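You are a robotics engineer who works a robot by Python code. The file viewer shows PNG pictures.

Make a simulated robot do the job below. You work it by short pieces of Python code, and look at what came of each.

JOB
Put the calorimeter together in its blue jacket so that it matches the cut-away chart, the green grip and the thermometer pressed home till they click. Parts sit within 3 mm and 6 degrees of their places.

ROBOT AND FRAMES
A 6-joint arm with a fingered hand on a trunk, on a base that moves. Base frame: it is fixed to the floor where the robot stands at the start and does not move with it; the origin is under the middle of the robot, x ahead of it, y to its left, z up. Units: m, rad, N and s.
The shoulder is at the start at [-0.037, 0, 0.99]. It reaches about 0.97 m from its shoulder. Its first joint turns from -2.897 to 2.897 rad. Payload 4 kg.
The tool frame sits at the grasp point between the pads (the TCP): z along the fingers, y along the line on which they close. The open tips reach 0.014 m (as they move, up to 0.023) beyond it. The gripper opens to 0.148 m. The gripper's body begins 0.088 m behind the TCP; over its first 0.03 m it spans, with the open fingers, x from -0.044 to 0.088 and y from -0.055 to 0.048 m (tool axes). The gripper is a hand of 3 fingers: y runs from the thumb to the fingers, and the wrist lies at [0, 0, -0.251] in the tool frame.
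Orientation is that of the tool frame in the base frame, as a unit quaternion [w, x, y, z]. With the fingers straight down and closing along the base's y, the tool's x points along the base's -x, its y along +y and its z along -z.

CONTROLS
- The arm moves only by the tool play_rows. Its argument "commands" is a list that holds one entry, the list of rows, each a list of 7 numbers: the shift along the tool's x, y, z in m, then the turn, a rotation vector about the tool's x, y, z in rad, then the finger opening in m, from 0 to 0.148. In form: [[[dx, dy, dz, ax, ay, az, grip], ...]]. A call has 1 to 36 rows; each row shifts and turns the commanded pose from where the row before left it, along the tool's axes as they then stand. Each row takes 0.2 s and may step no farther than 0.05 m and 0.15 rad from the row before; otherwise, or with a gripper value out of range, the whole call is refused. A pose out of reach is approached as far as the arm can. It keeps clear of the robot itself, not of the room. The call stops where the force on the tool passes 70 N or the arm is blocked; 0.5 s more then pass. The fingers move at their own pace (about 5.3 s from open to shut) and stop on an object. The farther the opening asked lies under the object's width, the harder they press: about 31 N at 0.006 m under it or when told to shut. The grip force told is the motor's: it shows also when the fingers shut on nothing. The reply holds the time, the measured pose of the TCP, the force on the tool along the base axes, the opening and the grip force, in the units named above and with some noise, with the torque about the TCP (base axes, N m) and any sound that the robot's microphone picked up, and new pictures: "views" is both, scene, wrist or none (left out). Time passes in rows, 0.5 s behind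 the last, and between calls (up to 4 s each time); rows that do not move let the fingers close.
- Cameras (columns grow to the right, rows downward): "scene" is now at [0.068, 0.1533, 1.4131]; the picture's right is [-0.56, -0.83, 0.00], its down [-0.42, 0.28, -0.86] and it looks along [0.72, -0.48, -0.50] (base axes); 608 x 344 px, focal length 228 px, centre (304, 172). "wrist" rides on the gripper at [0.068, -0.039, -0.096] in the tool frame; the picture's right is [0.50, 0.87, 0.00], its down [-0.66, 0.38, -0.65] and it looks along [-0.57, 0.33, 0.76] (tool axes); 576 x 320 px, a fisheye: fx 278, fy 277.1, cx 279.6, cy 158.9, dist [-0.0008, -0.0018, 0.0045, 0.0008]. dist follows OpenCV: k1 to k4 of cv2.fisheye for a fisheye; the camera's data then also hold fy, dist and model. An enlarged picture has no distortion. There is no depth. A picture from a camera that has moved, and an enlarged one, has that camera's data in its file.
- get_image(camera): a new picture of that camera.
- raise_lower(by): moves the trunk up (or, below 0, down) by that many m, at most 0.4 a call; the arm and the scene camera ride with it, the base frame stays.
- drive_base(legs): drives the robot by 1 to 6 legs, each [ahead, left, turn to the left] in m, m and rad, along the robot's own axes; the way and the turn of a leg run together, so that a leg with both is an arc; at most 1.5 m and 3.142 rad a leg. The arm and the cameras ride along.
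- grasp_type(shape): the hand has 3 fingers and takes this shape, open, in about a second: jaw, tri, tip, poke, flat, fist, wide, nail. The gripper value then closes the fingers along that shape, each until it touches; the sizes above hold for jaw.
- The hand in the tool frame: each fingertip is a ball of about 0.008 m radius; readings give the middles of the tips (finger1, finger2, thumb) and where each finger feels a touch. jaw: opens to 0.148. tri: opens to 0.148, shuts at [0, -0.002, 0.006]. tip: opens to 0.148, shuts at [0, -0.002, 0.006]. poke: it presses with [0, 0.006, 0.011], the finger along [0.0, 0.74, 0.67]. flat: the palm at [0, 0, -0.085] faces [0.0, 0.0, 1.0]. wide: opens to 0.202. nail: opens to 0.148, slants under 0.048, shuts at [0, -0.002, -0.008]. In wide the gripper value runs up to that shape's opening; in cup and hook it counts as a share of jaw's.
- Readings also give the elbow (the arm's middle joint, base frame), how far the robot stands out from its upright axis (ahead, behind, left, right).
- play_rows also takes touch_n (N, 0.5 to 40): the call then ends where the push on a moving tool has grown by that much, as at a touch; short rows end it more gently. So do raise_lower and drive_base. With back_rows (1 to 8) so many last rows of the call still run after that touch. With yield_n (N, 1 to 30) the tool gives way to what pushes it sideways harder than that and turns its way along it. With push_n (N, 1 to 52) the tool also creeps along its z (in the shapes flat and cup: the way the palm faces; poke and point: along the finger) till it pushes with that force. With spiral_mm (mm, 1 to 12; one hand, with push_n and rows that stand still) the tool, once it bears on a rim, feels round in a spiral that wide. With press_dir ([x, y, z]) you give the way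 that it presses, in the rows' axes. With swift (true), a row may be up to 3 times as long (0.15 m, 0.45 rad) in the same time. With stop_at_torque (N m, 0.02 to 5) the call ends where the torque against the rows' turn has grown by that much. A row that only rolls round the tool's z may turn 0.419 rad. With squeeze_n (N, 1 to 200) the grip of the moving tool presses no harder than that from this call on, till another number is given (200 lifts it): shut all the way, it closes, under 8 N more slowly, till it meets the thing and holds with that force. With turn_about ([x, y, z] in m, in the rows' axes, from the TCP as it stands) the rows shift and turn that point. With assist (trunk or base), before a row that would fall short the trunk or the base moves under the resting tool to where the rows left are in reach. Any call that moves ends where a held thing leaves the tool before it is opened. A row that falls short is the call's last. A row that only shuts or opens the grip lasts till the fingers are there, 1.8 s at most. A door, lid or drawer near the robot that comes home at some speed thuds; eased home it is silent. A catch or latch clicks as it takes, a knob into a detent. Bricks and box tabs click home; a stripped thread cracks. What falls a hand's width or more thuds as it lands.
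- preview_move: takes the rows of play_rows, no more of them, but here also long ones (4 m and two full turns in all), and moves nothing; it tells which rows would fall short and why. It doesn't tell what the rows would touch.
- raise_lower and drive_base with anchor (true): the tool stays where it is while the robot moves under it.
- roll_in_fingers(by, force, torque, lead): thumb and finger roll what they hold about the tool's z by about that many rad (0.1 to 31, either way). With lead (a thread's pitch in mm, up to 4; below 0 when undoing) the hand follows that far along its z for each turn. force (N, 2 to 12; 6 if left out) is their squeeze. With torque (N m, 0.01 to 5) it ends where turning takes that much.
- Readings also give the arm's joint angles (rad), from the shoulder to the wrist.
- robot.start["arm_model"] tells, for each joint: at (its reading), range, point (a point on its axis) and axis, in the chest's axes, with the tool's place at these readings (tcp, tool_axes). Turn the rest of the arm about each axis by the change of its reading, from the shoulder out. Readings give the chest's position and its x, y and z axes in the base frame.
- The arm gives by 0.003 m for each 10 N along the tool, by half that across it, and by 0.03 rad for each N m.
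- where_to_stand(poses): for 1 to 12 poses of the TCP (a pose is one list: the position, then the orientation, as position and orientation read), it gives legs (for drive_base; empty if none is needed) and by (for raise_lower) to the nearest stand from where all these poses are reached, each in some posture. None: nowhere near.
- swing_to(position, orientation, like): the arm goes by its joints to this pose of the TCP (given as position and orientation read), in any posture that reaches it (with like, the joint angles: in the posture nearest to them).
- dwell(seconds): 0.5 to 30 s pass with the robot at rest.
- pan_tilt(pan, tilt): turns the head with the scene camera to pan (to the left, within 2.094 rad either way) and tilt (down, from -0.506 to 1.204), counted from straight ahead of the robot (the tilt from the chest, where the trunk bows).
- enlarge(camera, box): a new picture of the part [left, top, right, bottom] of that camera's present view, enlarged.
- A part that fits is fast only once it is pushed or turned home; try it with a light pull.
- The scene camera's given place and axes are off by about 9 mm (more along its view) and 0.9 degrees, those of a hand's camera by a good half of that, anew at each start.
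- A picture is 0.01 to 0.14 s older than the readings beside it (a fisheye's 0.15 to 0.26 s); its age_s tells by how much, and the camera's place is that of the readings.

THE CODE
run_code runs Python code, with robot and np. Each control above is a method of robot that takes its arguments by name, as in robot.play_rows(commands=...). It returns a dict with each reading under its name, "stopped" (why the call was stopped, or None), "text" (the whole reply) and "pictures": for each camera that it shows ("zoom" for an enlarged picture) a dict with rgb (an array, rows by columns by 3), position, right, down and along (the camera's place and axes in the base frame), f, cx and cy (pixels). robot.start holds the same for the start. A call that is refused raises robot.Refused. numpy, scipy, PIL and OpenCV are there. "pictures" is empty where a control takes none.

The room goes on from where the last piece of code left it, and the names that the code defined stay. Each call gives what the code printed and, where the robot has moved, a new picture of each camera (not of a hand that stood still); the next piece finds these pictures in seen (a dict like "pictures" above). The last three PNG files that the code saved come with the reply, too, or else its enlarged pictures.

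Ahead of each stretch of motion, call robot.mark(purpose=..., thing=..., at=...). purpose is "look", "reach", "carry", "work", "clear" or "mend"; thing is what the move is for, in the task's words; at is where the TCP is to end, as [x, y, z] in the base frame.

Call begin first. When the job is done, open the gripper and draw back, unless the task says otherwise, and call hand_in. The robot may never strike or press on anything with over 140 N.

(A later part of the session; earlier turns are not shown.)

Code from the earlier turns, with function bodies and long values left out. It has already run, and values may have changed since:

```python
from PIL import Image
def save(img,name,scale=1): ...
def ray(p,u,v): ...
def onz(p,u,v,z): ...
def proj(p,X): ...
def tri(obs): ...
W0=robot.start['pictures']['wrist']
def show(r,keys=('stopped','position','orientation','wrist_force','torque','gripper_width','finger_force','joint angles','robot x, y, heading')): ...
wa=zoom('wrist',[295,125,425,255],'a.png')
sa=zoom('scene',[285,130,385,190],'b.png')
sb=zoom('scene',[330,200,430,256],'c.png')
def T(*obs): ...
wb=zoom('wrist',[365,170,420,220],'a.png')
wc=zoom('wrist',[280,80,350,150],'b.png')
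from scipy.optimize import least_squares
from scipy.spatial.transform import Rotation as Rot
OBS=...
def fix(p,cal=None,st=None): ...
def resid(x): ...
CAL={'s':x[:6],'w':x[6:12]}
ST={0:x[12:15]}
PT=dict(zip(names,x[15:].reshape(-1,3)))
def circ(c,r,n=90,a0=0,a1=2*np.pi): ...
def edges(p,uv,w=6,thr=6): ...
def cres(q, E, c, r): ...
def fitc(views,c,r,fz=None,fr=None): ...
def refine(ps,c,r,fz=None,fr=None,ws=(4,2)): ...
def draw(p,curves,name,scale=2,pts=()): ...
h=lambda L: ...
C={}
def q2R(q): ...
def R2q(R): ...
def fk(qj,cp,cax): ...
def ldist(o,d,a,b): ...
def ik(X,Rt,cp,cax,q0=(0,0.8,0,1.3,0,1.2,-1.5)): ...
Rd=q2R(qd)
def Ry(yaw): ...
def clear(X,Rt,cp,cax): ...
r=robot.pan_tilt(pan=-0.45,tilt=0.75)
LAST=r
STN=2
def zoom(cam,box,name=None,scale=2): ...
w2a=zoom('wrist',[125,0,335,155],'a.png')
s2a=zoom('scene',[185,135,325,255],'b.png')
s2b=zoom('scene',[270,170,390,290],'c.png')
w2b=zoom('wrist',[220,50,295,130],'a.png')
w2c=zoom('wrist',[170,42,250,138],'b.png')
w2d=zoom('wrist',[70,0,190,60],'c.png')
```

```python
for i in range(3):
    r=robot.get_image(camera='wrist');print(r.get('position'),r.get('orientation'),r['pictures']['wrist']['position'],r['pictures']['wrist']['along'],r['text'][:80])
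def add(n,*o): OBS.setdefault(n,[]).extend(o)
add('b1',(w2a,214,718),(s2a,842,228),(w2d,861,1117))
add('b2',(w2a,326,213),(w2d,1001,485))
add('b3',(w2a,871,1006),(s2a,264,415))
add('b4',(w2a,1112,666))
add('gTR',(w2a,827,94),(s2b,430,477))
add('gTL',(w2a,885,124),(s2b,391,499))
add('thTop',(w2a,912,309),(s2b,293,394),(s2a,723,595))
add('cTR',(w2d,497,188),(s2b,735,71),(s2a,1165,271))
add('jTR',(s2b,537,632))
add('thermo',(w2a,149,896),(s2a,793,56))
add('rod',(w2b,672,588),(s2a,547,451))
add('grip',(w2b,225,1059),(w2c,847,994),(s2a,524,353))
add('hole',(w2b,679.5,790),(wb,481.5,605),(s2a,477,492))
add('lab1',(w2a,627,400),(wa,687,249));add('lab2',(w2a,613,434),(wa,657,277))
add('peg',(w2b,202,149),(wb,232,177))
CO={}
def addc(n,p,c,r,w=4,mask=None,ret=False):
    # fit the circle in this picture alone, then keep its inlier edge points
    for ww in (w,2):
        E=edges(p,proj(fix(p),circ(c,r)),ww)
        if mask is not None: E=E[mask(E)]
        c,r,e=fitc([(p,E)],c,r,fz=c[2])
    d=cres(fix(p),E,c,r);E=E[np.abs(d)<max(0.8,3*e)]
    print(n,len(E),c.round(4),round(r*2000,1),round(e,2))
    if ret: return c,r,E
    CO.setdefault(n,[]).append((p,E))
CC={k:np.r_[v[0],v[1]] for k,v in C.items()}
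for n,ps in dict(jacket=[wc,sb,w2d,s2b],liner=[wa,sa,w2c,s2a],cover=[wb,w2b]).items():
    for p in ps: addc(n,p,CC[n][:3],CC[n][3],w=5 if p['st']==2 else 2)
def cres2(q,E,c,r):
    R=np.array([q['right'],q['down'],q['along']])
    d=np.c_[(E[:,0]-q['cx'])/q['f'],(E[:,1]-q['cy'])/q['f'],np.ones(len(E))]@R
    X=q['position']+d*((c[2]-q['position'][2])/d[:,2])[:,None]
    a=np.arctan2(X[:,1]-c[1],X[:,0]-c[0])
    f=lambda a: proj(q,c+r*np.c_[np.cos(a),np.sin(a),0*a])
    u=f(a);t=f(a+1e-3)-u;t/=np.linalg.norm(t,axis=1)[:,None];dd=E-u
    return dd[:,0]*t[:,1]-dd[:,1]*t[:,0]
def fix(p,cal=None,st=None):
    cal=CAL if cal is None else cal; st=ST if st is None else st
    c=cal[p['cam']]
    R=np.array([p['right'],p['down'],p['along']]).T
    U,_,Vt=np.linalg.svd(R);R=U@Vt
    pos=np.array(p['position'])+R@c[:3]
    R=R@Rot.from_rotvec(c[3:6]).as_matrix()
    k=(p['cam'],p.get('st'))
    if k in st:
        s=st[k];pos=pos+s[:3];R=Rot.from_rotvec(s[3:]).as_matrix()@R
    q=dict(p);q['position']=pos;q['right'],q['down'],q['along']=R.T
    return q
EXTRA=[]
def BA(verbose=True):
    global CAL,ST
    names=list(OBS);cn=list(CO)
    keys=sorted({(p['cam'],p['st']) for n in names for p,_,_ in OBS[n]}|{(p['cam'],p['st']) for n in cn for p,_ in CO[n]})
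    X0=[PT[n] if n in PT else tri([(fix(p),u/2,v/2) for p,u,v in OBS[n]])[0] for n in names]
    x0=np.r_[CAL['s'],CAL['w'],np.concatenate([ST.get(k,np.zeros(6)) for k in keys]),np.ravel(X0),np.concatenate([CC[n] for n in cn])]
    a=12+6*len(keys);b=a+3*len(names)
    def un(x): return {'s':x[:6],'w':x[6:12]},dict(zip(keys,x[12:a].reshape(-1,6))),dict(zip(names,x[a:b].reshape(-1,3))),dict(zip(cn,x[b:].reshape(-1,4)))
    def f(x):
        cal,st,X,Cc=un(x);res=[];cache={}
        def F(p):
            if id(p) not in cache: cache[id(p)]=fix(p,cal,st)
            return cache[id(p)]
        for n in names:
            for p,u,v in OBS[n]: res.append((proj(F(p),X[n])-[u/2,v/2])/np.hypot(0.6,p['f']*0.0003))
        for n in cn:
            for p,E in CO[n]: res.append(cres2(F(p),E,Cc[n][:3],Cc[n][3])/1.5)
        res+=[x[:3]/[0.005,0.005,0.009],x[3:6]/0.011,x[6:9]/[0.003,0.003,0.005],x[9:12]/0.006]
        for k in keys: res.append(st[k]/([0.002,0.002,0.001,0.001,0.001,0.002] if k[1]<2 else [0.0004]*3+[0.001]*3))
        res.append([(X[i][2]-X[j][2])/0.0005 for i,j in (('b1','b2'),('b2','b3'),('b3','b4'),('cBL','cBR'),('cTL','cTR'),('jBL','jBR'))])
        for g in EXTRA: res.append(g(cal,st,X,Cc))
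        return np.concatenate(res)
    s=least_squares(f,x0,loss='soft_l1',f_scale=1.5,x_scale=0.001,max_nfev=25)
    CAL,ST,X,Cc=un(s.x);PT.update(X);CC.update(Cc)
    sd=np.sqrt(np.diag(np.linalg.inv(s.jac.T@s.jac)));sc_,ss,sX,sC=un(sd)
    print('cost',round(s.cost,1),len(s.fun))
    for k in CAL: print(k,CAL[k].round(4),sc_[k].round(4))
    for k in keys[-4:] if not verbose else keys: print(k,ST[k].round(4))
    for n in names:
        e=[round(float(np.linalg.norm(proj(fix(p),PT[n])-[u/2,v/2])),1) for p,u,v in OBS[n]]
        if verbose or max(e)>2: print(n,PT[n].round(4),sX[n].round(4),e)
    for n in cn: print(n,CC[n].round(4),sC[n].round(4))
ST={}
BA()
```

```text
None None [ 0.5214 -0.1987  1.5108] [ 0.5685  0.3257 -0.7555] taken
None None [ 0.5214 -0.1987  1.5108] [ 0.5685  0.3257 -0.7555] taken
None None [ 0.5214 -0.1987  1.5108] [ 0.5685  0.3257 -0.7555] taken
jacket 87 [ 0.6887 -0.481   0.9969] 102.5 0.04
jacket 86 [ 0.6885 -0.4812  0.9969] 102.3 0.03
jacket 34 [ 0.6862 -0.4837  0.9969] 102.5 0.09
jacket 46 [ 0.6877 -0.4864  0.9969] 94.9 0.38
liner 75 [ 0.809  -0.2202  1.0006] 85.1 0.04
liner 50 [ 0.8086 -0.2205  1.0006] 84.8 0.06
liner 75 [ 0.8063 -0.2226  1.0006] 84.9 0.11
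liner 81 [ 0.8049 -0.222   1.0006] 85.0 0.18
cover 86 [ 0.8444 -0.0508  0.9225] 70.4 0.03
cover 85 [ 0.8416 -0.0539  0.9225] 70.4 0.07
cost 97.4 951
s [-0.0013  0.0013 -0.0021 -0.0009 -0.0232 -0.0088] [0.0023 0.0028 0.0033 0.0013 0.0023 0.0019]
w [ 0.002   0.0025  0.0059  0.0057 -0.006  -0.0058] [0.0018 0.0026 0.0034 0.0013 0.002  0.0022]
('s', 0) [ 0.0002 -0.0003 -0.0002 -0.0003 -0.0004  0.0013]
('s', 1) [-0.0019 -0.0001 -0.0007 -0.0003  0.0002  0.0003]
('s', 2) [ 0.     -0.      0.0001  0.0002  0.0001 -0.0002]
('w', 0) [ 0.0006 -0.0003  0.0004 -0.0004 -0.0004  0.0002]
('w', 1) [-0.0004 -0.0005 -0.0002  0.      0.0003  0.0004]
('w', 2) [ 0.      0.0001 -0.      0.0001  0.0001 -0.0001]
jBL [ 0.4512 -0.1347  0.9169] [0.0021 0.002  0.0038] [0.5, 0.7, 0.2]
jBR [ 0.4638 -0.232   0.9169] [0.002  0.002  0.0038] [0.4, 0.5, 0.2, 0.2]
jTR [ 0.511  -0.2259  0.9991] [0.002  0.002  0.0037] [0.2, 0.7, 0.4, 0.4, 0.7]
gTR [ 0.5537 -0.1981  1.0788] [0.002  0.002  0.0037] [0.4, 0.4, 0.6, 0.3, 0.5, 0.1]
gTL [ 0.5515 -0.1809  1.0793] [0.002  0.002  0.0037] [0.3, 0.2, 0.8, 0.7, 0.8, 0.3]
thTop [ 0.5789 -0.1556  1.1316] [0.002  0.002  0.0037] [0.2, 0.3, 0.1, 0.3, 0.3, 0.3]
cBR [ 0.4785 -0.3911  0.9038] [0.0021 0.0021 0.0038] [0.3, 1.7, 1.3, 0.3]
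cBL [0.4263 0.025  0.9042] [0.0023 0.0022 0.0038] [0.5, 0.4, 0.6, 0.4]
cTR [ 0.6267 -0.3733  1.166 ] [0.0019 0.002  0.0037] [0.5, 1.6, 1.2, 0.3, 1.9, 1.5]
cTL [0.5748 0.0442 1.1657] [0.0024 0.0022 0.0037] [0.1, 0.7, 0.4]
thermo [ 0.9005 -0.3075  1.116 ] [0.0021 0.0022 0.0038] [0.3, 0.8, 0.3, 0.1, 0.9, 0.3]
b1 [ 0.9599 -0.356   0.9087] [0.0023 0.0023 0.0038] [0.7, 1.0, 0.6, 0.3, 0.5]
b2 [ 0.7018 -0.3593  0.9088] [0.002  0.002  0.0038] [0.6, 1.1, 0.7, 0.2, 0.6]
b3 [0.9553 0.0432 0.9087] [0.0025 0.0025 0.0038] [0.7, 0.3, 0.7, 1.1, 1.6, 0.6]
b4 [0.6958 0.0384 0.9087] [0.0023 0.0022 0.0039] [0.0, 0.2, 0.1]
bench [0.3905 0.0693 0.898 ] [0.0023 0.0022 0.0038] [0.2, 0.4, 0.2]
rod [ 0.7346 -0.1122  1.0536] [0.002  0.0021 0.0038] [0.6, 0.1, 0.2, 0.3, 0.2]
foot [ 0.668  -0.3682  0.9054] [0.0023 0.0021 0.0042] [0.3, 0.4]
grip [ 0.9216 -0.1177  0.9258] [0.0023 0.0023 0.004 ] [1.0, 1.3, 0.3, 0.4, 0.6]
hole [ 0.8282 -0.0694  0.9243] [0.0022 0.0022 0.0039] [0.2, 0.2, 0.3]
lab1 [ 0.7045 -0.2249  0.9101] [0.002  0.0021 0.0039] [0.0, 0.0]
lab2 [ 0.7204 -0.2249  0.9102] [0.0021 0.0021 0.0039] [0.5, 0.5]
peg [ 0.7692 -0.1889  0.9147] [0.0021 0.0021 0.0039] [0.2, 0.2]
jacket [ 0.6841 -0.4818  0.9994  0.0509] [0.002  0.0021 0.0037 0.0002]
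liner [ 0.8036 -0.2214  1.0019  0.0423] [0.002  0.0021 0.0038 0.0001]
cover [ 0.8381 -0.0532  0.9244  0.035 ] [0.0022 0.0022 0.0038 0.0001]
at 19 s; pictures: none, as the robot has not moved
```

```python
wf=zoom('wrist',[20,30,140,180]);wg=zoom('wrist',[415,30,535,180]);wh=zoom('wrist',[235,220,320,319])
s2h=zoom('scene',[190,30,330,172],'b.png')
# nominal camera mount in the tool frame, from the start
def camR(p): 
    R=np.array([p['right'],p['down'],p['along']]).T;U,_,Vt=np.linalg.svd(R);return U@Vt
RC=Rd.T@camR(W0);TC=np.array([0.068,-0.039,-0.096]);print(RC.round(4),Rd.T@(W0['position']-np.array(robot.start['position'])))
def toolpose(p):
    R=camR(p)@RC.T;return np.array(p['position'])-R@TC,R
Pt,Rt=toolpose(wf);print(Pt,R2q(Rt),LAST['position'],toolpose(wa)[0])
tips=np.array(LAST['fingertips'])@Rt.T+Pt
def ball(q,c,r=0.008):
    d=c-q['position'];d/=np.linalg.norm(d);a=np.cross(d,[0,0,1.]);a/=np.linalg.norm(a);b=np.cross(d,a);t=np.linspace(0,2*np.pi,50)[:,None]
    return c+r*(np.cos(t)*a+np.sin(t)*b)
ims=[]
for p in (wf,wh,wg):
    draw(p,[ball(fix(p),t) for t in tips],'t.png',1);ims.append(np.array(Image.open('t.png')))
save(np.hstack(ims),'a.png')
draw(s2h,[ball(fix(s2h),t) for t in tips],'b.png')
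```

```text
[[ 4.990e-01 -6.560e-01 -5.663e-01]
 [ 8.666e-01  3.777e-01  3.261e-01]
 [-1.000e-04 -6.534e-01  7.570e-01]] [ 0.068  -0.0406 -0.0955]
[ 0.58968073 -0.15975557  1.41497686] [0.0015662356899321039, -0.0002528898638012438, 0.999998631319809, -0.000469372974279999] [0.5901, -0.1571, 1.4148] [ 0.49112056 -0.68260319  1.4148573 ]
at 19 s; pictures: t.png, a.png, b.png
```

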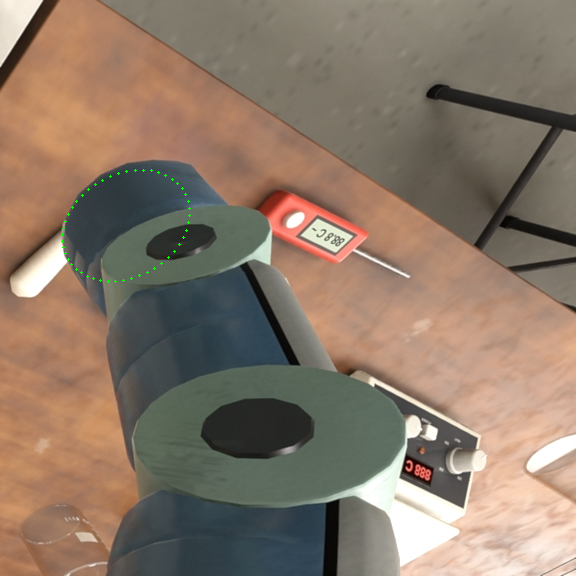

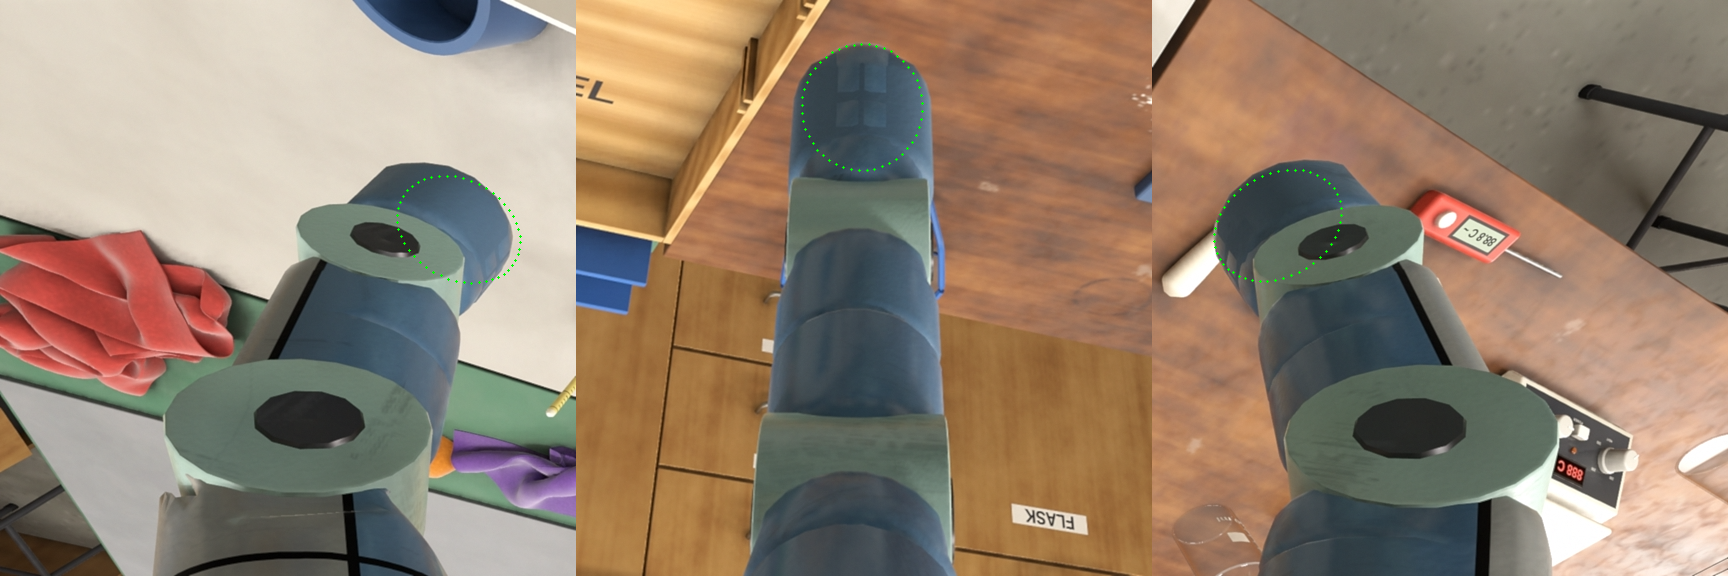

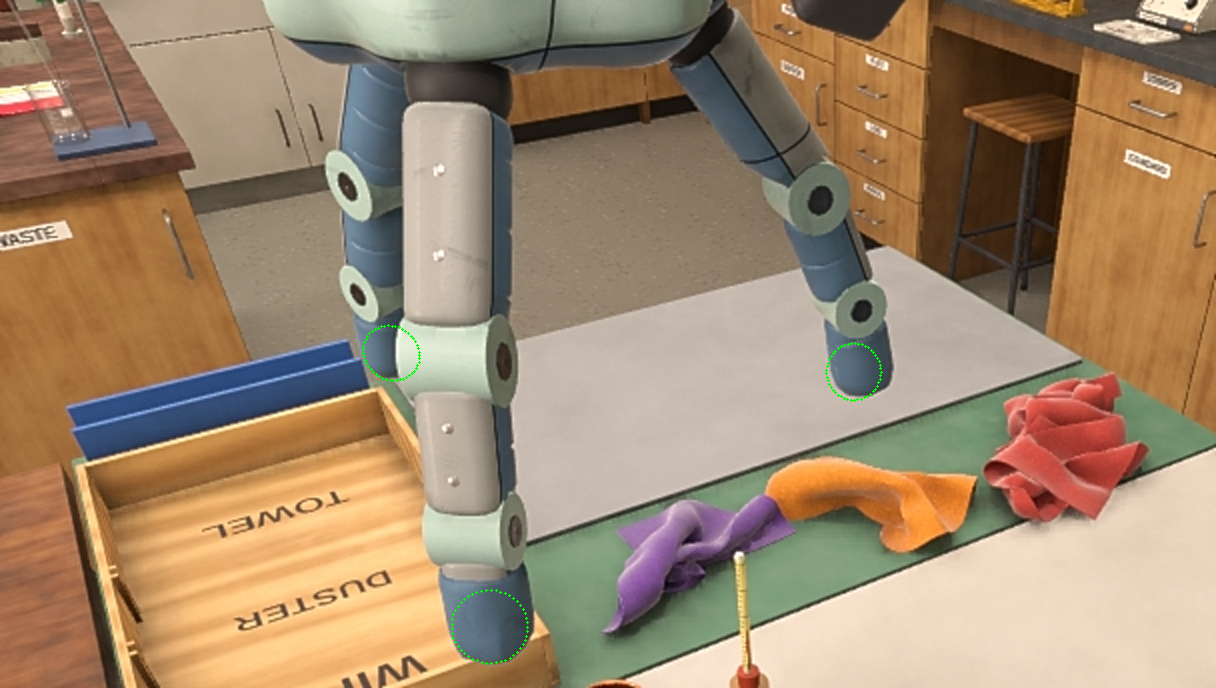

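```python
add('tc2',(wf,770,477),(s2h,862,311));add('tc1',(wf,618,836),(s2h,820,200))
add('fc2',(wg,362,479),(s2h,515,528));add('fc1',(wg,514,853),(s2h,503,358))
tp=np.array(LAST['fingertips']);Pt2,Rt2=toolpose(wf)
def handc(cal,st,X,Cc):
    out=[];ks=('s',2)
    P=Pt2+st[('w',2)][:3]
    qs=fix(s2h,cal,st);qh=fix(wh,cal,st)
    et=np.array([0,-1,0.]);e1=np.array([.866,.5,0]);e2=np.array([-.866,.5,0]);ez=np.array([0,0,1.])
    for j,uv in (('1',(347,186)),('2',(358,294))):
        a=Rt2.T@(X['tc'+j]-P);b=Rt2.T@(X['fc'+j]-P)
        A=np.array([a@et,a@np.cross(ez,et),a[2]]);B=np.array([b@e1,-b@np.cross(ez,e1),b[2]])
        out+=list((A-B)/[0.0007,0.0004,0.0004])
        M=(A+B)/2;c=P+Rt2@(M[0]*e2-M[1]*np.cross(ez,e2)+M[2]*ez)
        out+=list((proj(qs,c)-np.array(uv)/2)/1.0)
    T=P+tp@Rt2.T
    out+=list((proj(qs,T[2])-[857/2,368/2])/1.5)+list((proj(qs,T[0])-[490/2,624/2])/1.5)+list((proj(qh,T[1])-[286.5,107])/5)
    return np.array(out)
EXTRA.append(handc)
addc('can',w2c,np.array([0.913,-0.205,1.003]),0.0295,w=3,ret=True)
CO['can']=[(wa,h([(420,730),(486,770),(400,821),(335,782)])),(sa,h([(640,196),(725,248),(650,291),(563,238)])),(w2c,h([(390,875),(278,970),(445,1109),(562,1015)]))]
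BA(False)
for n in ('thermo','rod','grip','hole','b1','tc1','fc1','tc2','fc2'): print(n,PT[n].round(4))
print(handc(CAL,ST,PT,CC).round(1))
from scipy.interpolate import CubicSpline, PchipInterpolator
CMD={'P':np.array([0.5903,-0.1588,1.415]),'R':q2R(LAST['orientation']),'g':0.148}
def rows_for(poses):
    P,R=CMD['P'],CMD['R'];rows=[]
    for X,Rn,g in poses:
        rows.append([*map(float,R.T@(X-P)),*map(float,Rot.from_matrix(R.T@Rn).as_rotvec()),float(g)]);P,R=X,Rn
    return rows
def path(way,Rn=None,g=None,step=0.03,n=None,rfrac=(0,1),rad=0.05):
    pts=[CMD['P']]+[np.array(w,float) for w in way];Rn=CMD['R'] if Rn is None else Rn;g=CMD['g'] if g is None else g
    D=[pts[0]]
    for a,b,c in zip(pts,pts[1:],pts[2:]):
        la,lc=np.linalg.norm(b-a),np.linalg.norm(c-b);k=min(rad,la*0.45,lc*0.45)
        p0=b+(a-b)/la*k;p2=b+(c-b)/lc*k
        D+=[(1-t)**2*p0+2*t*(1-t)*b+t*t*p2 for t in np.linspace(0,1,12)]
    D=np.array(D+[pts[-1]]);s=np.r_[0,np.cumsum(np.linalg.norm(np.diff(D,axis=0),axis=1))]
    rv=Rot.from_matrix(Rn@CMD['R'].T).as_rotvec()
    if n is None: n=int(max(np.ceil(s[-1]/step),np.ceil(np.linalg.norm(rv)/(rfrac[1]-rfrac[0])/0.105),1))
    t=np.arange(1,n+1)/n;t=0.45*t+0.55*(3*t**2-2*t**3)
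    return [(np.array([np.interp(u*s[-1],s,D[:,k]) for k in range(3)]),Rot.from_rotvec(rv*np.clip((u-rfrac[0])/(rfrac[1]-rfrac[0]),0,1)).as_matrix()@CMD['R'],g) for u in t]
LOG=[]
def play(poses,**kw):
    global LAST,STN
    r=robot.play_rows(commands=[rows_for(poses)],**kw);LAST=r;STN+=1
    CMD['P'],CMD['R'],CMD['g']=poses[-1]
    dP=np.array(r['position'])-CMD['P'];dR=Rot.from_matrix(q2R(r['orientation'])@CMD['R'].T).as_rotvec()
    print(' | '.join(l for l in r['text'].split('\n') if not l.startswith(('trunk travel','stands out','head pan','shape','elbow'))))
    print('  off cmd mm',(dP*1000).round(1),'rad',dR.round(4));LOG.append(r)
    if r['stopped'] or 'push_n' in kw or 'yield_n' in kw: CMD['P']=np.array(r['position'])
    return r
```

```text
can 52 [ 0.9142 -0.205   1.003 ] 57.9 0.29
cost 101.3 995
s [-0.0017  0.0022 -0.001  -0.0001 -0.0238 -0.0093] [0.0009 0.0008 0.0012 0.0012 0.0018 0.0015]
w [ 0.0021  0.0027  0.0069  0.0056 -0.0057 -0.0061] [0.0003 0.0004 0.0007 0.0012 0.0016 0.0017]
('s', 2) [ 0.     -0.      0.0001  0.0002 -0.0001 -0.0001]
('w', 0) [ 0.0007 -0.0006  0.0003 -0.0004 -0.0004  0.0002]
('w', 1) [-0.0002 -0.0003 -0.0004  0.      0.0002  0.0004]
('w', 2) [-0.      0.0001  0.      0.0002  0.0002 -0.0001]
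jacket [ 0.6848 -0.481   0.9989  0.0509] [0.0009 0.001  0.0013 0.0001]
liner [ 0.8042 -0.2207  1.0014  0.0423] [0.001  0.0008 0.0013 0.0001]
cover [ 0.8386 -0.0525  0.924   0.035 ] [0.0012 0.001  0.0016 0.0001]
can [ 0.9142 -0.2038  1.0034  0.029 ] [0.0015 0.001  0.0017 0.0003]
thermo [ 0.9011 -0.3067  1.1155]
rod [ 0.7351 -0.1116  1.0531]
grip [ 0.922  -0.117   0.9255]
hole [ 0.8286 -0.0688  0.9239]
b1 [ 0.9604 -0.3552  0.9084]
tc1 [ 0.5806 -0.2257  1.4628]
fc1 [ 0.5278 -0.1342  1.4629]
tc2 [ 0.5815 -0.2382  1.431 ]
fc2 [ 0.5182 -0.1279  1.4309]
[-0.3  0.3  1.   0.4 -0.   1.1 -0.   0.4 -0.5 -0.4 -0.3  0.3  0.4 -0.3
 -0.2  0.1]
at 19 s; pictures: none, as the robot has not moved
```

```python
L=CC['liner']
robot.mark(purpose='reach',thing='cork liner',at=[float(L[0]),float(L[1]),1.007])
r=play(path([[0.795,L[1],1.28],[L[0],L[1],1.05]],Rn=Ry(0),g=0.108,step=0.034,rad=0.1))
```

```text
t: 21.8 | position: [0.8029, -0.2208, 1.0497] | orientation: [0.001, 0.0, 1.0, 0.0] | wrist_force: [0.8, 0.3, -0.3] | torque: [-0.01, 0.01, 0.01] | gripper_width: 0.1043 | finger_force: 0.0 | fingertips: [[0.0542, 0.0311, 0.0059], [-0.054, 0.0306, 0.0062], [-0.0006, -0.0617, 0.0062]] | joint angles: [-0.113, 0.501, 0.0, 1.555, -0.012, 1.0, -1.452] | joints allow a turn about the tool's z of: [4.363, -1.571] | robot x, y, heading: [0.2623, -0.281, 0.005] | chest position: [0.2278, -0.2809, 1.165] | chest axes: [[0.9966, -0.0008, -0.0827], [0.0008, 1.0, 0.0], [0.0827, -0.0001, 0.9966]]
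  off cmd mm [-1.3 -0.1 -0.3] rad [ 0.    -0.002  0.   ]
at 22 s; pictures: scene, wrist
```

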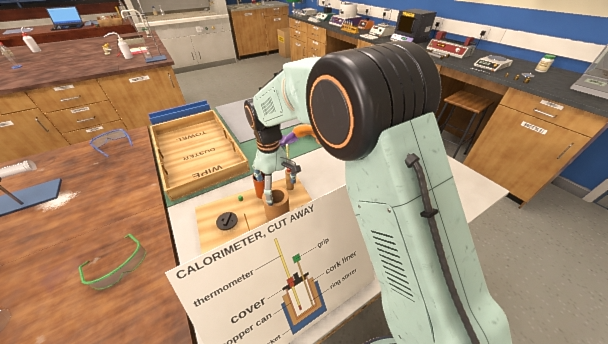

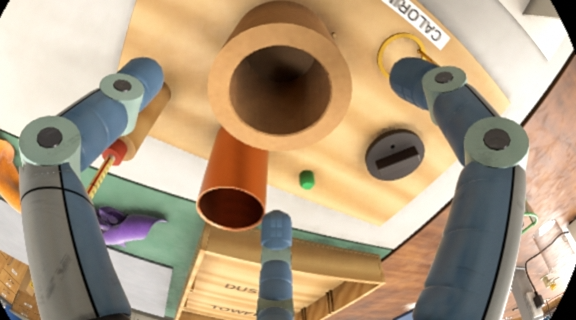

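```python
w3a=zoom('wrist',[190,5,370,160]);w3b=zoom('wrist',[185,120,335,240]);w3c=zoom('wrist',[355,115,440,235])
print(toolpose(w3a)[0],LAST['position'])
addc('liner',w3a,CC['liner'][:3],CC['liner'][3],w=6)
addc('linerin',w3a,CC['liner'][:3],0.0305,w=4,ret=True)
addc('cover',w3c,CC['cover'][:3],CC['cover'][3],w=4)
cs=[circ(v[:3],v[3]) for v in CC.values()]
draw(w3a,cs,'a.png');draw(w3b,cs,'b.png',pts=[PT['grip']]);draw(w3c,cs,'c.png',pts=[PT['hole'],PT['b3']])
```

```text
[ 0.80358847 -0.22130992  1.05012974] [0.8029, -0.2208, 1.0497]
liner 76 [ 0.8038 -0.2199  1.0014] 83.1 0.16
linerin 45 [ 0.8043 -0.2195  1.0014] 59.2 0.39
cover 86 [ 0.8381 -0.0535  0.924 ] 69.3 0.09
at 22 s; pictures: a.png, b.png, c.png
```

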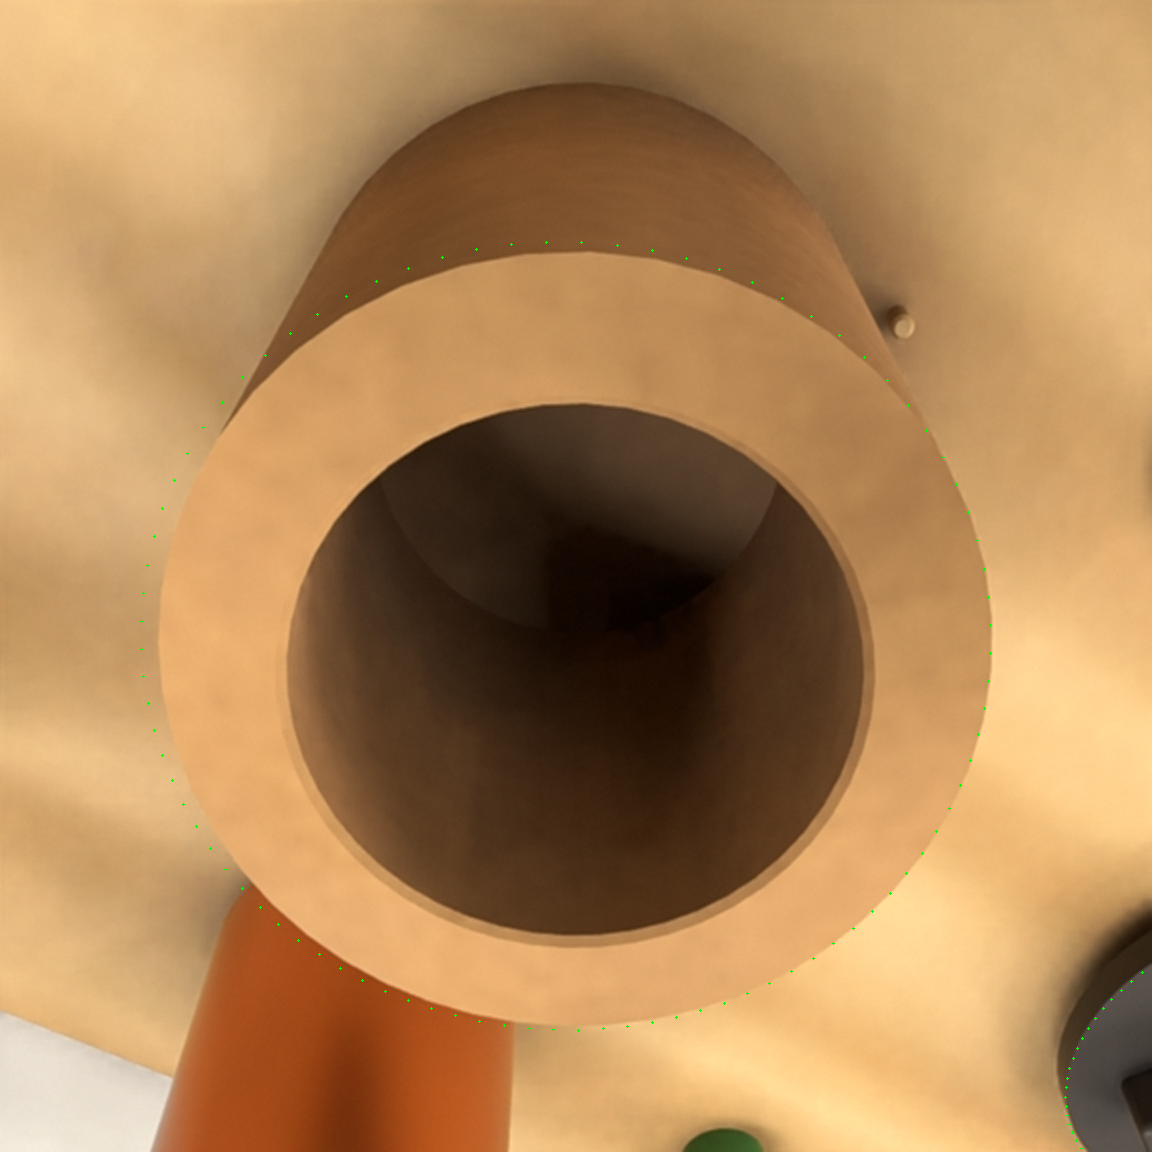

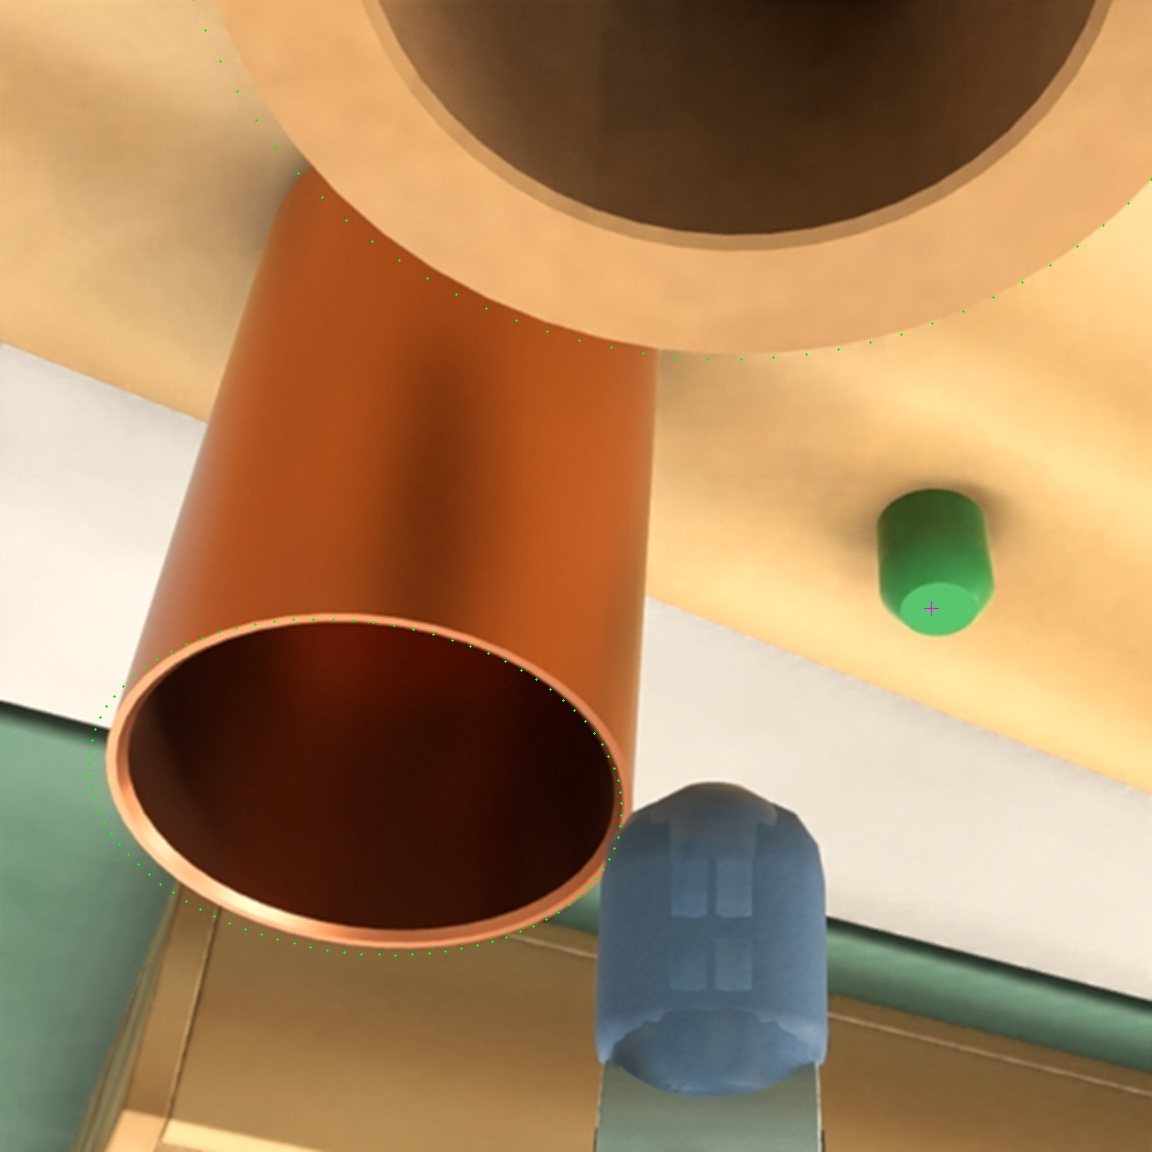

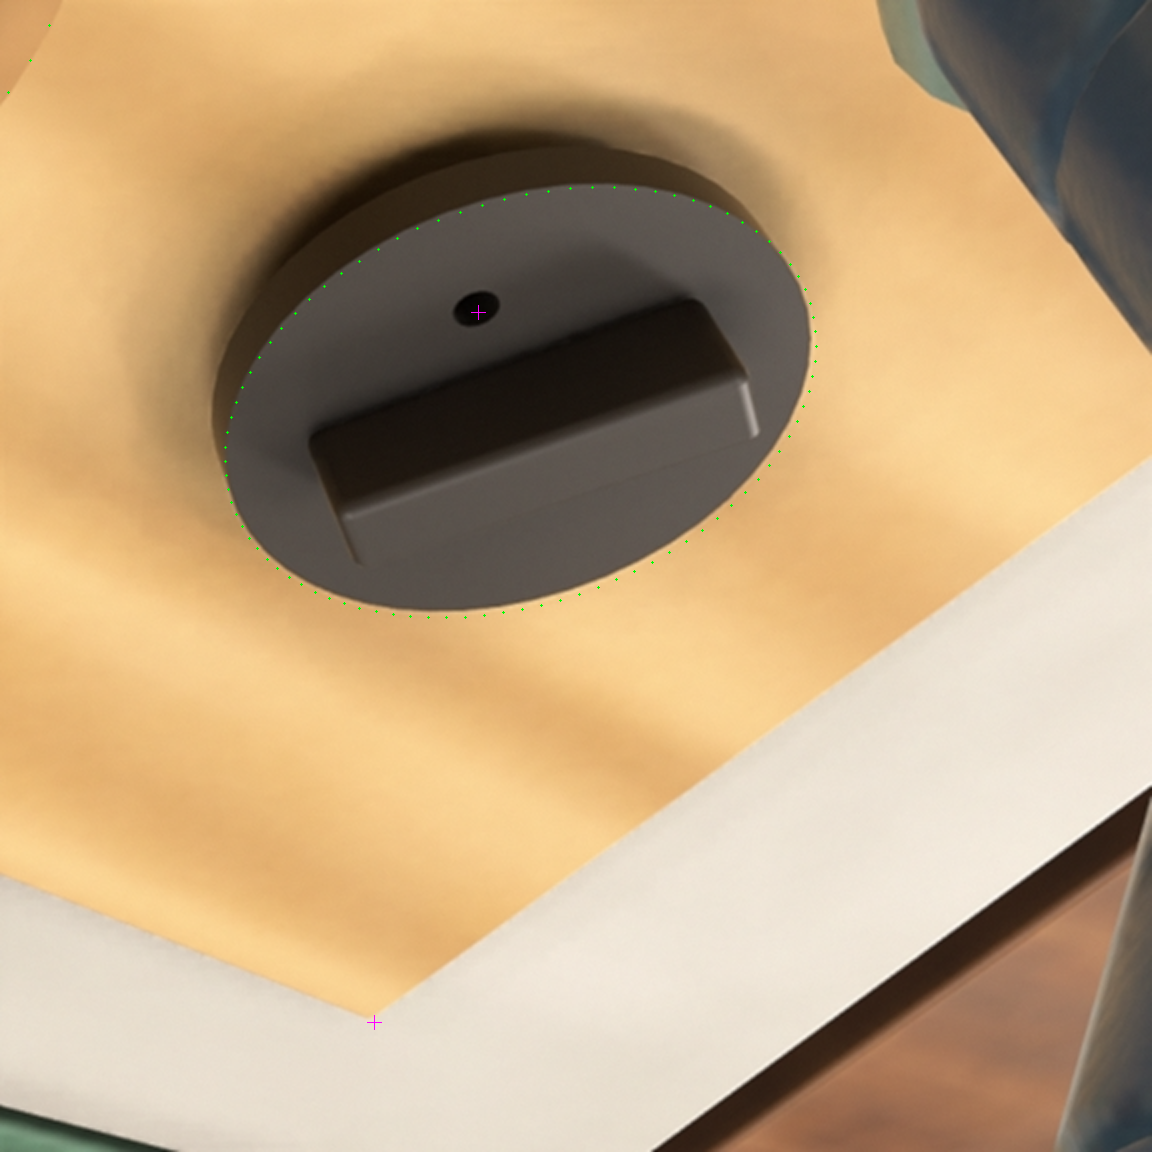

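```python
add('hole',(w3c,476.5,308.5));add('b3',(w3c,371,1017));add('grip',(w3b,938,609));add('peg',(w3a,904,327))
CO['can'].append((w3b,h([(330,613),(106,760),(400,948),(631,790),(200,640),(520,660),(200,895),(560,910)][:4])))
BA(False)
for n in ('thermo','rod','grip','hole','b1','cBL','foot'): print(n,PT[n].round(4))
```

```text
cost 110.5 1175
s [-0.0011  0.0025 -0.0024 -0.001  -0.0256 -0.01  ] [0.0009 0.0008 0.0011 0.0011 0.0015 0.0015]
w [ 0.0018  0.0027  0.0063  0.0062 -0.0035 -0.0066] [0.0003 0.0004 0.0006 0.001  0.0014 0.0015]
('w', 0) [-0.0008  0.0005 -0.     -0.0003 -0.0002  0.0003]
('w', 1) [ 0.0004 -0.0016 -0.0008 -0.0005  0.      0.0002]
('w', 2) [-0.      0.0005 -0.0002  0.0004  0.      0.0001]
('w', 3) [ 0.     -0.0004  0.0004  0.0002  0.0002 -0.0001]
cTR [ 0.6275 -0.3726  1.1643] [0.0005 0.0005 0.0008] [0.5, 1.3, 1.2, 0.3, 2.1, 1.7]
grip [ 0.9221 -0.1153  0.9242] [0.0009 0.0007 0.0012] [2.1, 0.5, 0.3, 0.8, 0.6, 1.0]
jacket [ 0.6852 -0.4811  0.9968  0.0511] [0.0007 0.0006 0.0009 0.0001]
liner [ 0.8047 -0.2196  0.9993  0.0424] [0.0006 0.0005 0.0008 0.0001]
cover [ 0.8388 -0.0506  0.9214  0.0352] [0.0007 0.0006 0.0009 0.0001]
can [ 0.9149 -0.2024  1.0014  0.0291] [0.001  0.0007 0.0011 0.0002]
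thermo [ 0.9021 -0.3059  1.1138]
rod [ 0.7351 -0.1103  1.0514]
grip [ 0.9221 -0.1153  0.9242]
hole [ 0.8288 -0.067   0.9215]
b1 [ 0.9615 -0.3543  0.9058]
cBL [0.4255 0.0266 0.9018]
foot [ 0.6687 -0.3672  0.9027]
at 22 s; pictures: none, as the robot has not moved
```

```python
L=CC['liner']
def hold(g,n=1): return [(CMD['P'],CMD['R'],g)]*n
def then(ps,g,n=1): return ps+[(ps[-1][0],ps[-1][1],g)]*n
tgt=[float(L[0])+0.0007,float(L[1])+0.0002,0.9984]
robot.mark(purpose='reach',thing='cork liner',at=tgt)
r=play(then(path([tgt],step=0.014),0.074,2),squeeze_n=16)
w4=zoom('wrist',[150,10,410,230],'a.png')
```

```text
t: 24.3 | position: [0.8059, -0.2184, 0.9965] | orientation: [0.001, 0.0, 1.0, 0.0] | wrist_force: [-0.1, 0.8, -0.5] | mean force: [0.03, 0.17, 0.35] | torque: [0.0, 0.02, 0.0] | gripper_width: 0.0804 | finger_force: 16.5 | fingertips: [[0.0395, 0.0222, 0.005], [-0.0379, 0.021, 0.0048], [-0.0003, -0.0517, 0.0062]] | touch: [[0.0341, 0.0186, 0.006], [-0.0334, 0.0172, 0.0046], [-0.0007, -0.0466, 0.0059]] | joint angles: [-0.115, 0.572, 0.0, 1.595, -0.014, 0.888, -1.447] | joints allow a turn about the tool's z of: [4.363, -1.571] | robot x, y, heading: [0.2623, -0.281, 0.005] | chest position: [0.2277, -0.2809, 1.165] | chest axes: [[0.9966, -0.0008, -0.0827], [0.0008, 1.0, 0.0], [0.0827, 0.0, 0.9966]]
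  off cmd mm [ 0.5  1.  -1.9] rad [ 0.    -0.002  0.   ]
at 24 s; pictures: scene, wrist, a.png
```

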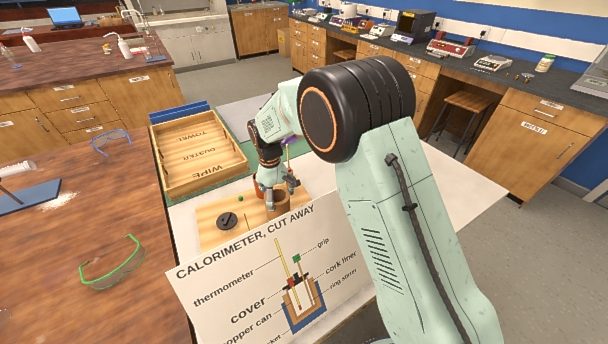

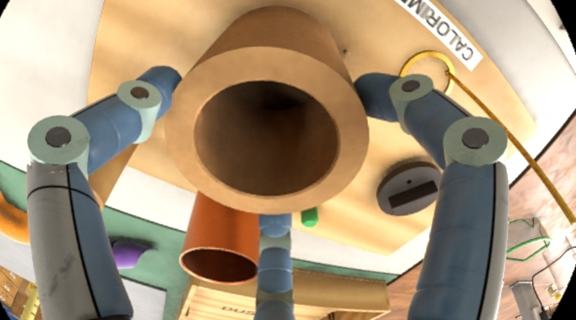

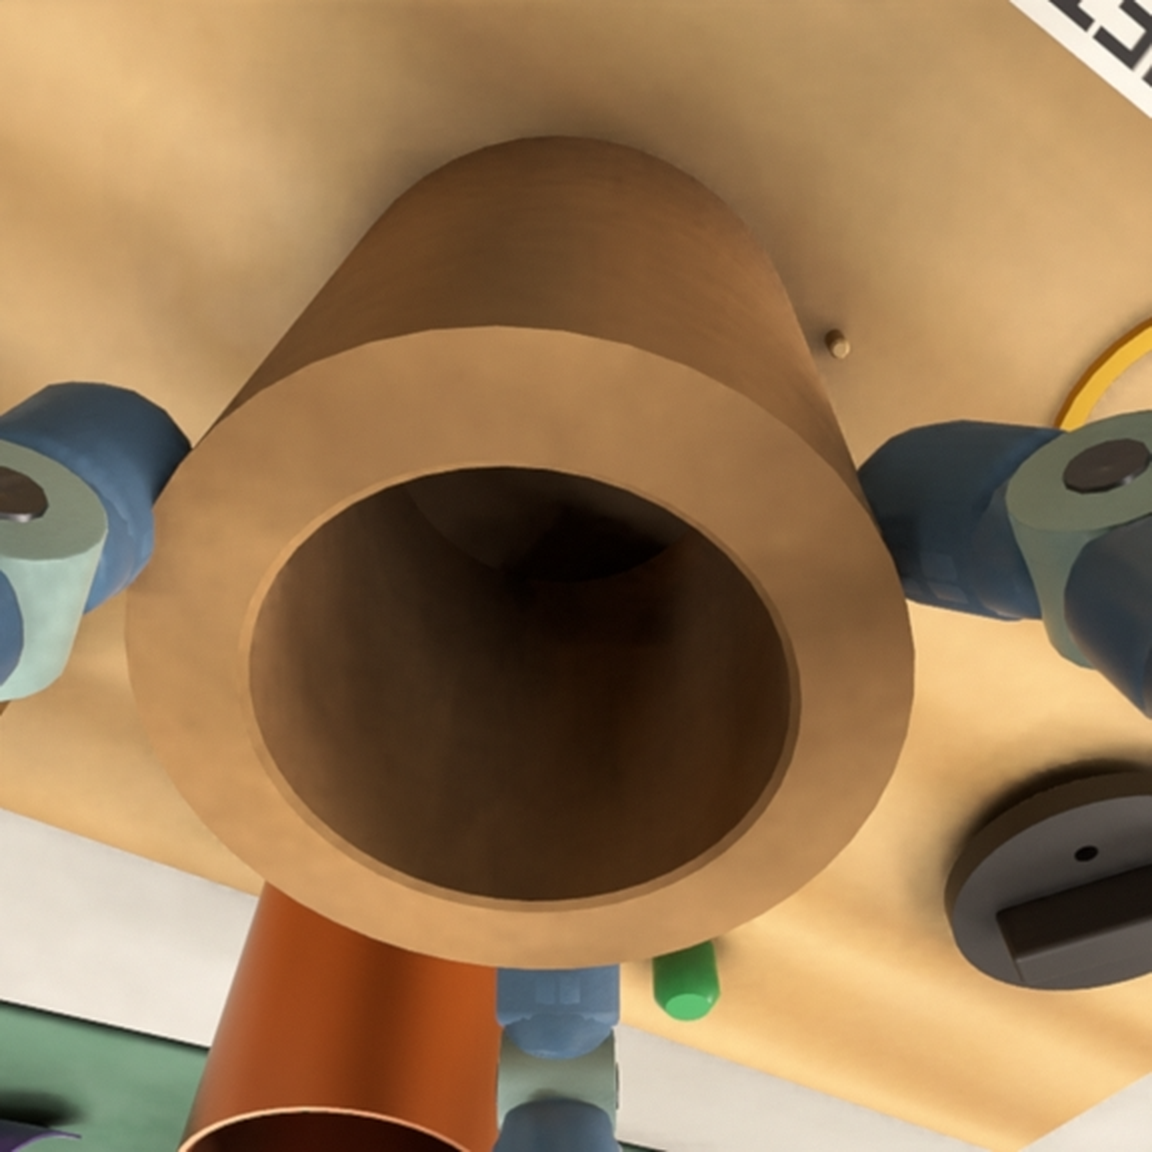

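```python
def axR(t): return Rot.from_rotvec([-t[1],t[0],0]).as_matrix()   # axis leaning by t (dx/dz, dy/dz)
def feat(q,c,t,F,n=80):
    R=axR(t);a=R[:,2]
    if F[0]=='c':      # ('c',dz,r,part) part: None, or (centre angle relative to the camera side, half width)
        o=c+a*F[1];v=R.T@(q['position']-o);a0=np.arctan2(v[1],v[0])
        an=np.linspace(0,2*np.pi,n) if F[3] is None else a0+F[3][0]+np.linspace(-F[3][1],F[3][1],n)
        return o+F[2]*np.c_[np.cos(an),np.sin(an),0*an]@R.T
    if F[0]=='s':      # ('s',z0,z1,r,side)
        v=R.T@(q['position']-c);an=np.arctan2(v[1],v[0])+F[4]*np.arccos(F[3]/np.hypot(v[0],v[1]))
        z=np.linspace(F[1],F[2],n)
        return c+np.c_[F[3]*np.cos(an)+0*z,F[3]*np.sin(an)+0*z,z]@R.T
def pdist(uv,E):
    i=((E[:,None]-uv[None])**2).sum(2).argmin(1);i=np.clip(i,1,len(uv)-2)
    t=uv[i+1]-uv[i-1];t/=np.linalg.norm(t,axis=1)[:,None];d=E-uv[i];return d[:,0]*t[:,1]-d[:,1]*t[:,0]
def fitpose(views,c,t=(0,0),ws=(10,4,2),sig=(1,1,1,1,1),thr=3,name=None,prior=None,masks=None):
    x=np.r_[c,t].astype(float);x0=x.copy() if prior is None else np.array(prior,float)
    for w in ws:
        D=[]
        for p,Fs in views:
            q=fix(p)
            for F in Fs:
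                E=edges(p,proj(q,feat(q,x[:3],x[3:],F,60 if F[0]=='c' else 25)),w,thr)
                if len(E): D.append((p,q,F,E))
        f=lambda x: np.concatenate([pdist(proj(q,feat(q,x[:3],x[3:],F,400)),E) for p,q,F,E in D])
        def g(x):
            e=f(x);s=max(0.7,w/4);return np.r_[np.sign(e)*s*np.sqrt(np.log1p((e/s)**2)),(x-x0)/np.array(sig)*3]
        x=least_squares(g,x,x_scale=0.001).x
    e=f(x);print('fit c',x[:3].round(4),'lean',x[3:].round(4),'med',np.median(np.abs(e)).round(2),'inl',(np.abs(e)<1).sum(),'/',len(e))
    if name:
        p,Fs=views[0];draw(p,[feat(fix(p),x[:3],x[3:],F,70 if F[0]=='c' else 20) for F in Fs],name)
    return x[:3],x[3:]
FL=[('c',0,0.0424,None),('c',-0.0925,0.0424,(0,0.9)),('s',-0.02,-0.09,0.0424,1),('s',-0.02,-0.09,0.0424,-1)]
c0,_,_=fitc([(w4,h([(497,325),(915,670),(550,969),(125,630)]))],L[:3],0.0424,fr=0.0424);print(c0)
c,t=fitpose([(w4,FL)],c0,name='a.png')
Pt,Rt=toolpose(w4);print(Pt,c-Pt)
```

```text
[ 0.80471599 -0.22415437  1.00287289]
fit c [ 0.805  -0.2245  1.003 ] lean [ 0.0108 -0.0344] med 0.24 inl 158 / 161
[ 0.80492742 -0.21932941  0.99783109] [ 0.00010684 -0.00521118  0.00516703]
at 24 s; pictures: a.png
```

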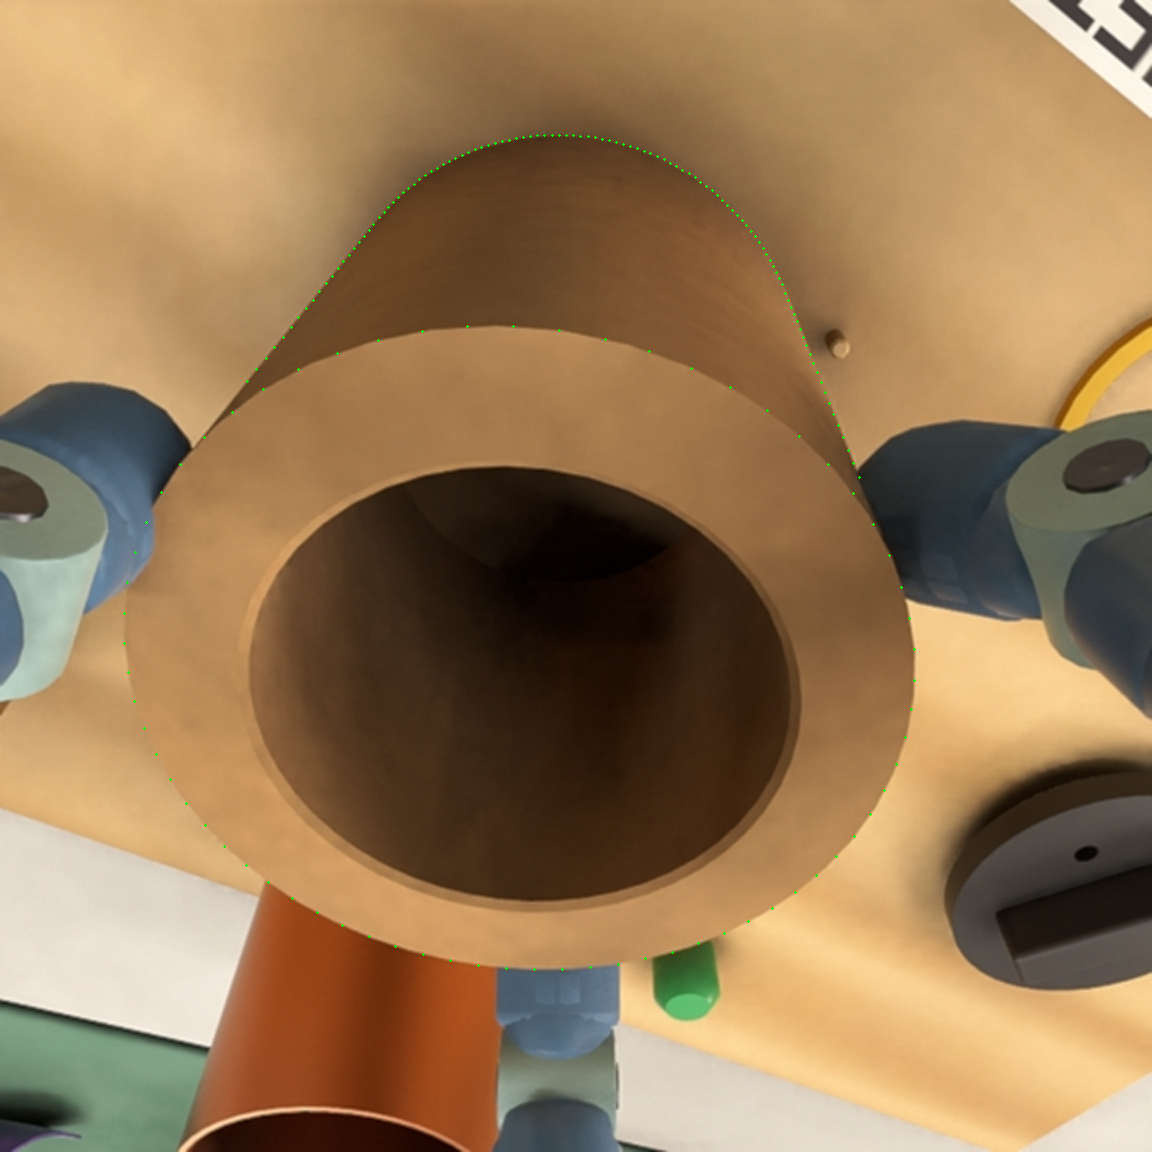

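```python
def inhand(p,c,t):
    Pt,Rt=toolpose(p);return Rt.T@(c-Pt),Rt.T@axR(t)[:,2]
def upright(R,ah,to=(0,0,1.)):
    a=R@ah;to=np.array(to)/np.linalg.norm(to);v=np.cross(a,to);s=np.linalg.norm(v)
    return Rot.from_rotvec(v/max(s,1e-12)*np.arcsin(s)).as_matrix()@R
ch,ah=inhand(w4,c,t);J=CC['jacket']
Rn=upright(Ry(0),ah);top=np.array([J[0],J[1],J[2]+0.0925+0.014]);X=top-Rn@ch;print(X)
robot.mark(purpose='carry',thing='cork liner',at=[float(X[0]),float(X[1]),1.01])
r=play(path([[0.805,-0.222,1.115],[0.775,-0.435,1.118],X],Rn=Rn,step=0.022,rad=0.05,rfrac=(0.1,0.8)))
w5=zoom('wrist',[150,0,410,220],'a.png')
```

```text
[ 0.68518209 -0.4761172   1.09798974]
t: 28.6 | position: [0.6843, -0.4762, 1.097] | orientation: [0.009, 0.0, 1.0, -0.016] | wrist_force: [0.1, 0.4, -1.0] | torque: [0.03, 0.05, -0.03] | gripper_width: 0.0803 | finger_force: 16.4 | fingertips: [[0.0395, 0.0222, 0.005], [-0.0374, 0.0215, 0.0048], [-0.0003, -0.0517, 0.0062]] | touch: [[0.0343, 0.0194, 0.0065], [-0.0337, 0.0191, 0.0064], [-0.0004, -0.0471, 0.0059]] | joint angles: [0.429, 0.243, 0.0, 1.833, 0.014, 0.96, -2.007] | joints allow a turn about the tool's z of: [4.887, -0.873] | robot x, y, heading: [0.2623, -0.281, 0.005] | chest position: [0.2277, -0.281, 1.165] | chest axes: [[0.9966, -0.0008, -0.0827], [0.0008, 1.0, 0.0001], [0.0827, -0.0001, 0.9966]]
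  off cmd mm [-0.9 -0.1 -1. ] rad [ 0.0021 -0.0041  0.0001]
at 29 s; pictures: scene, wrist, a.png
```

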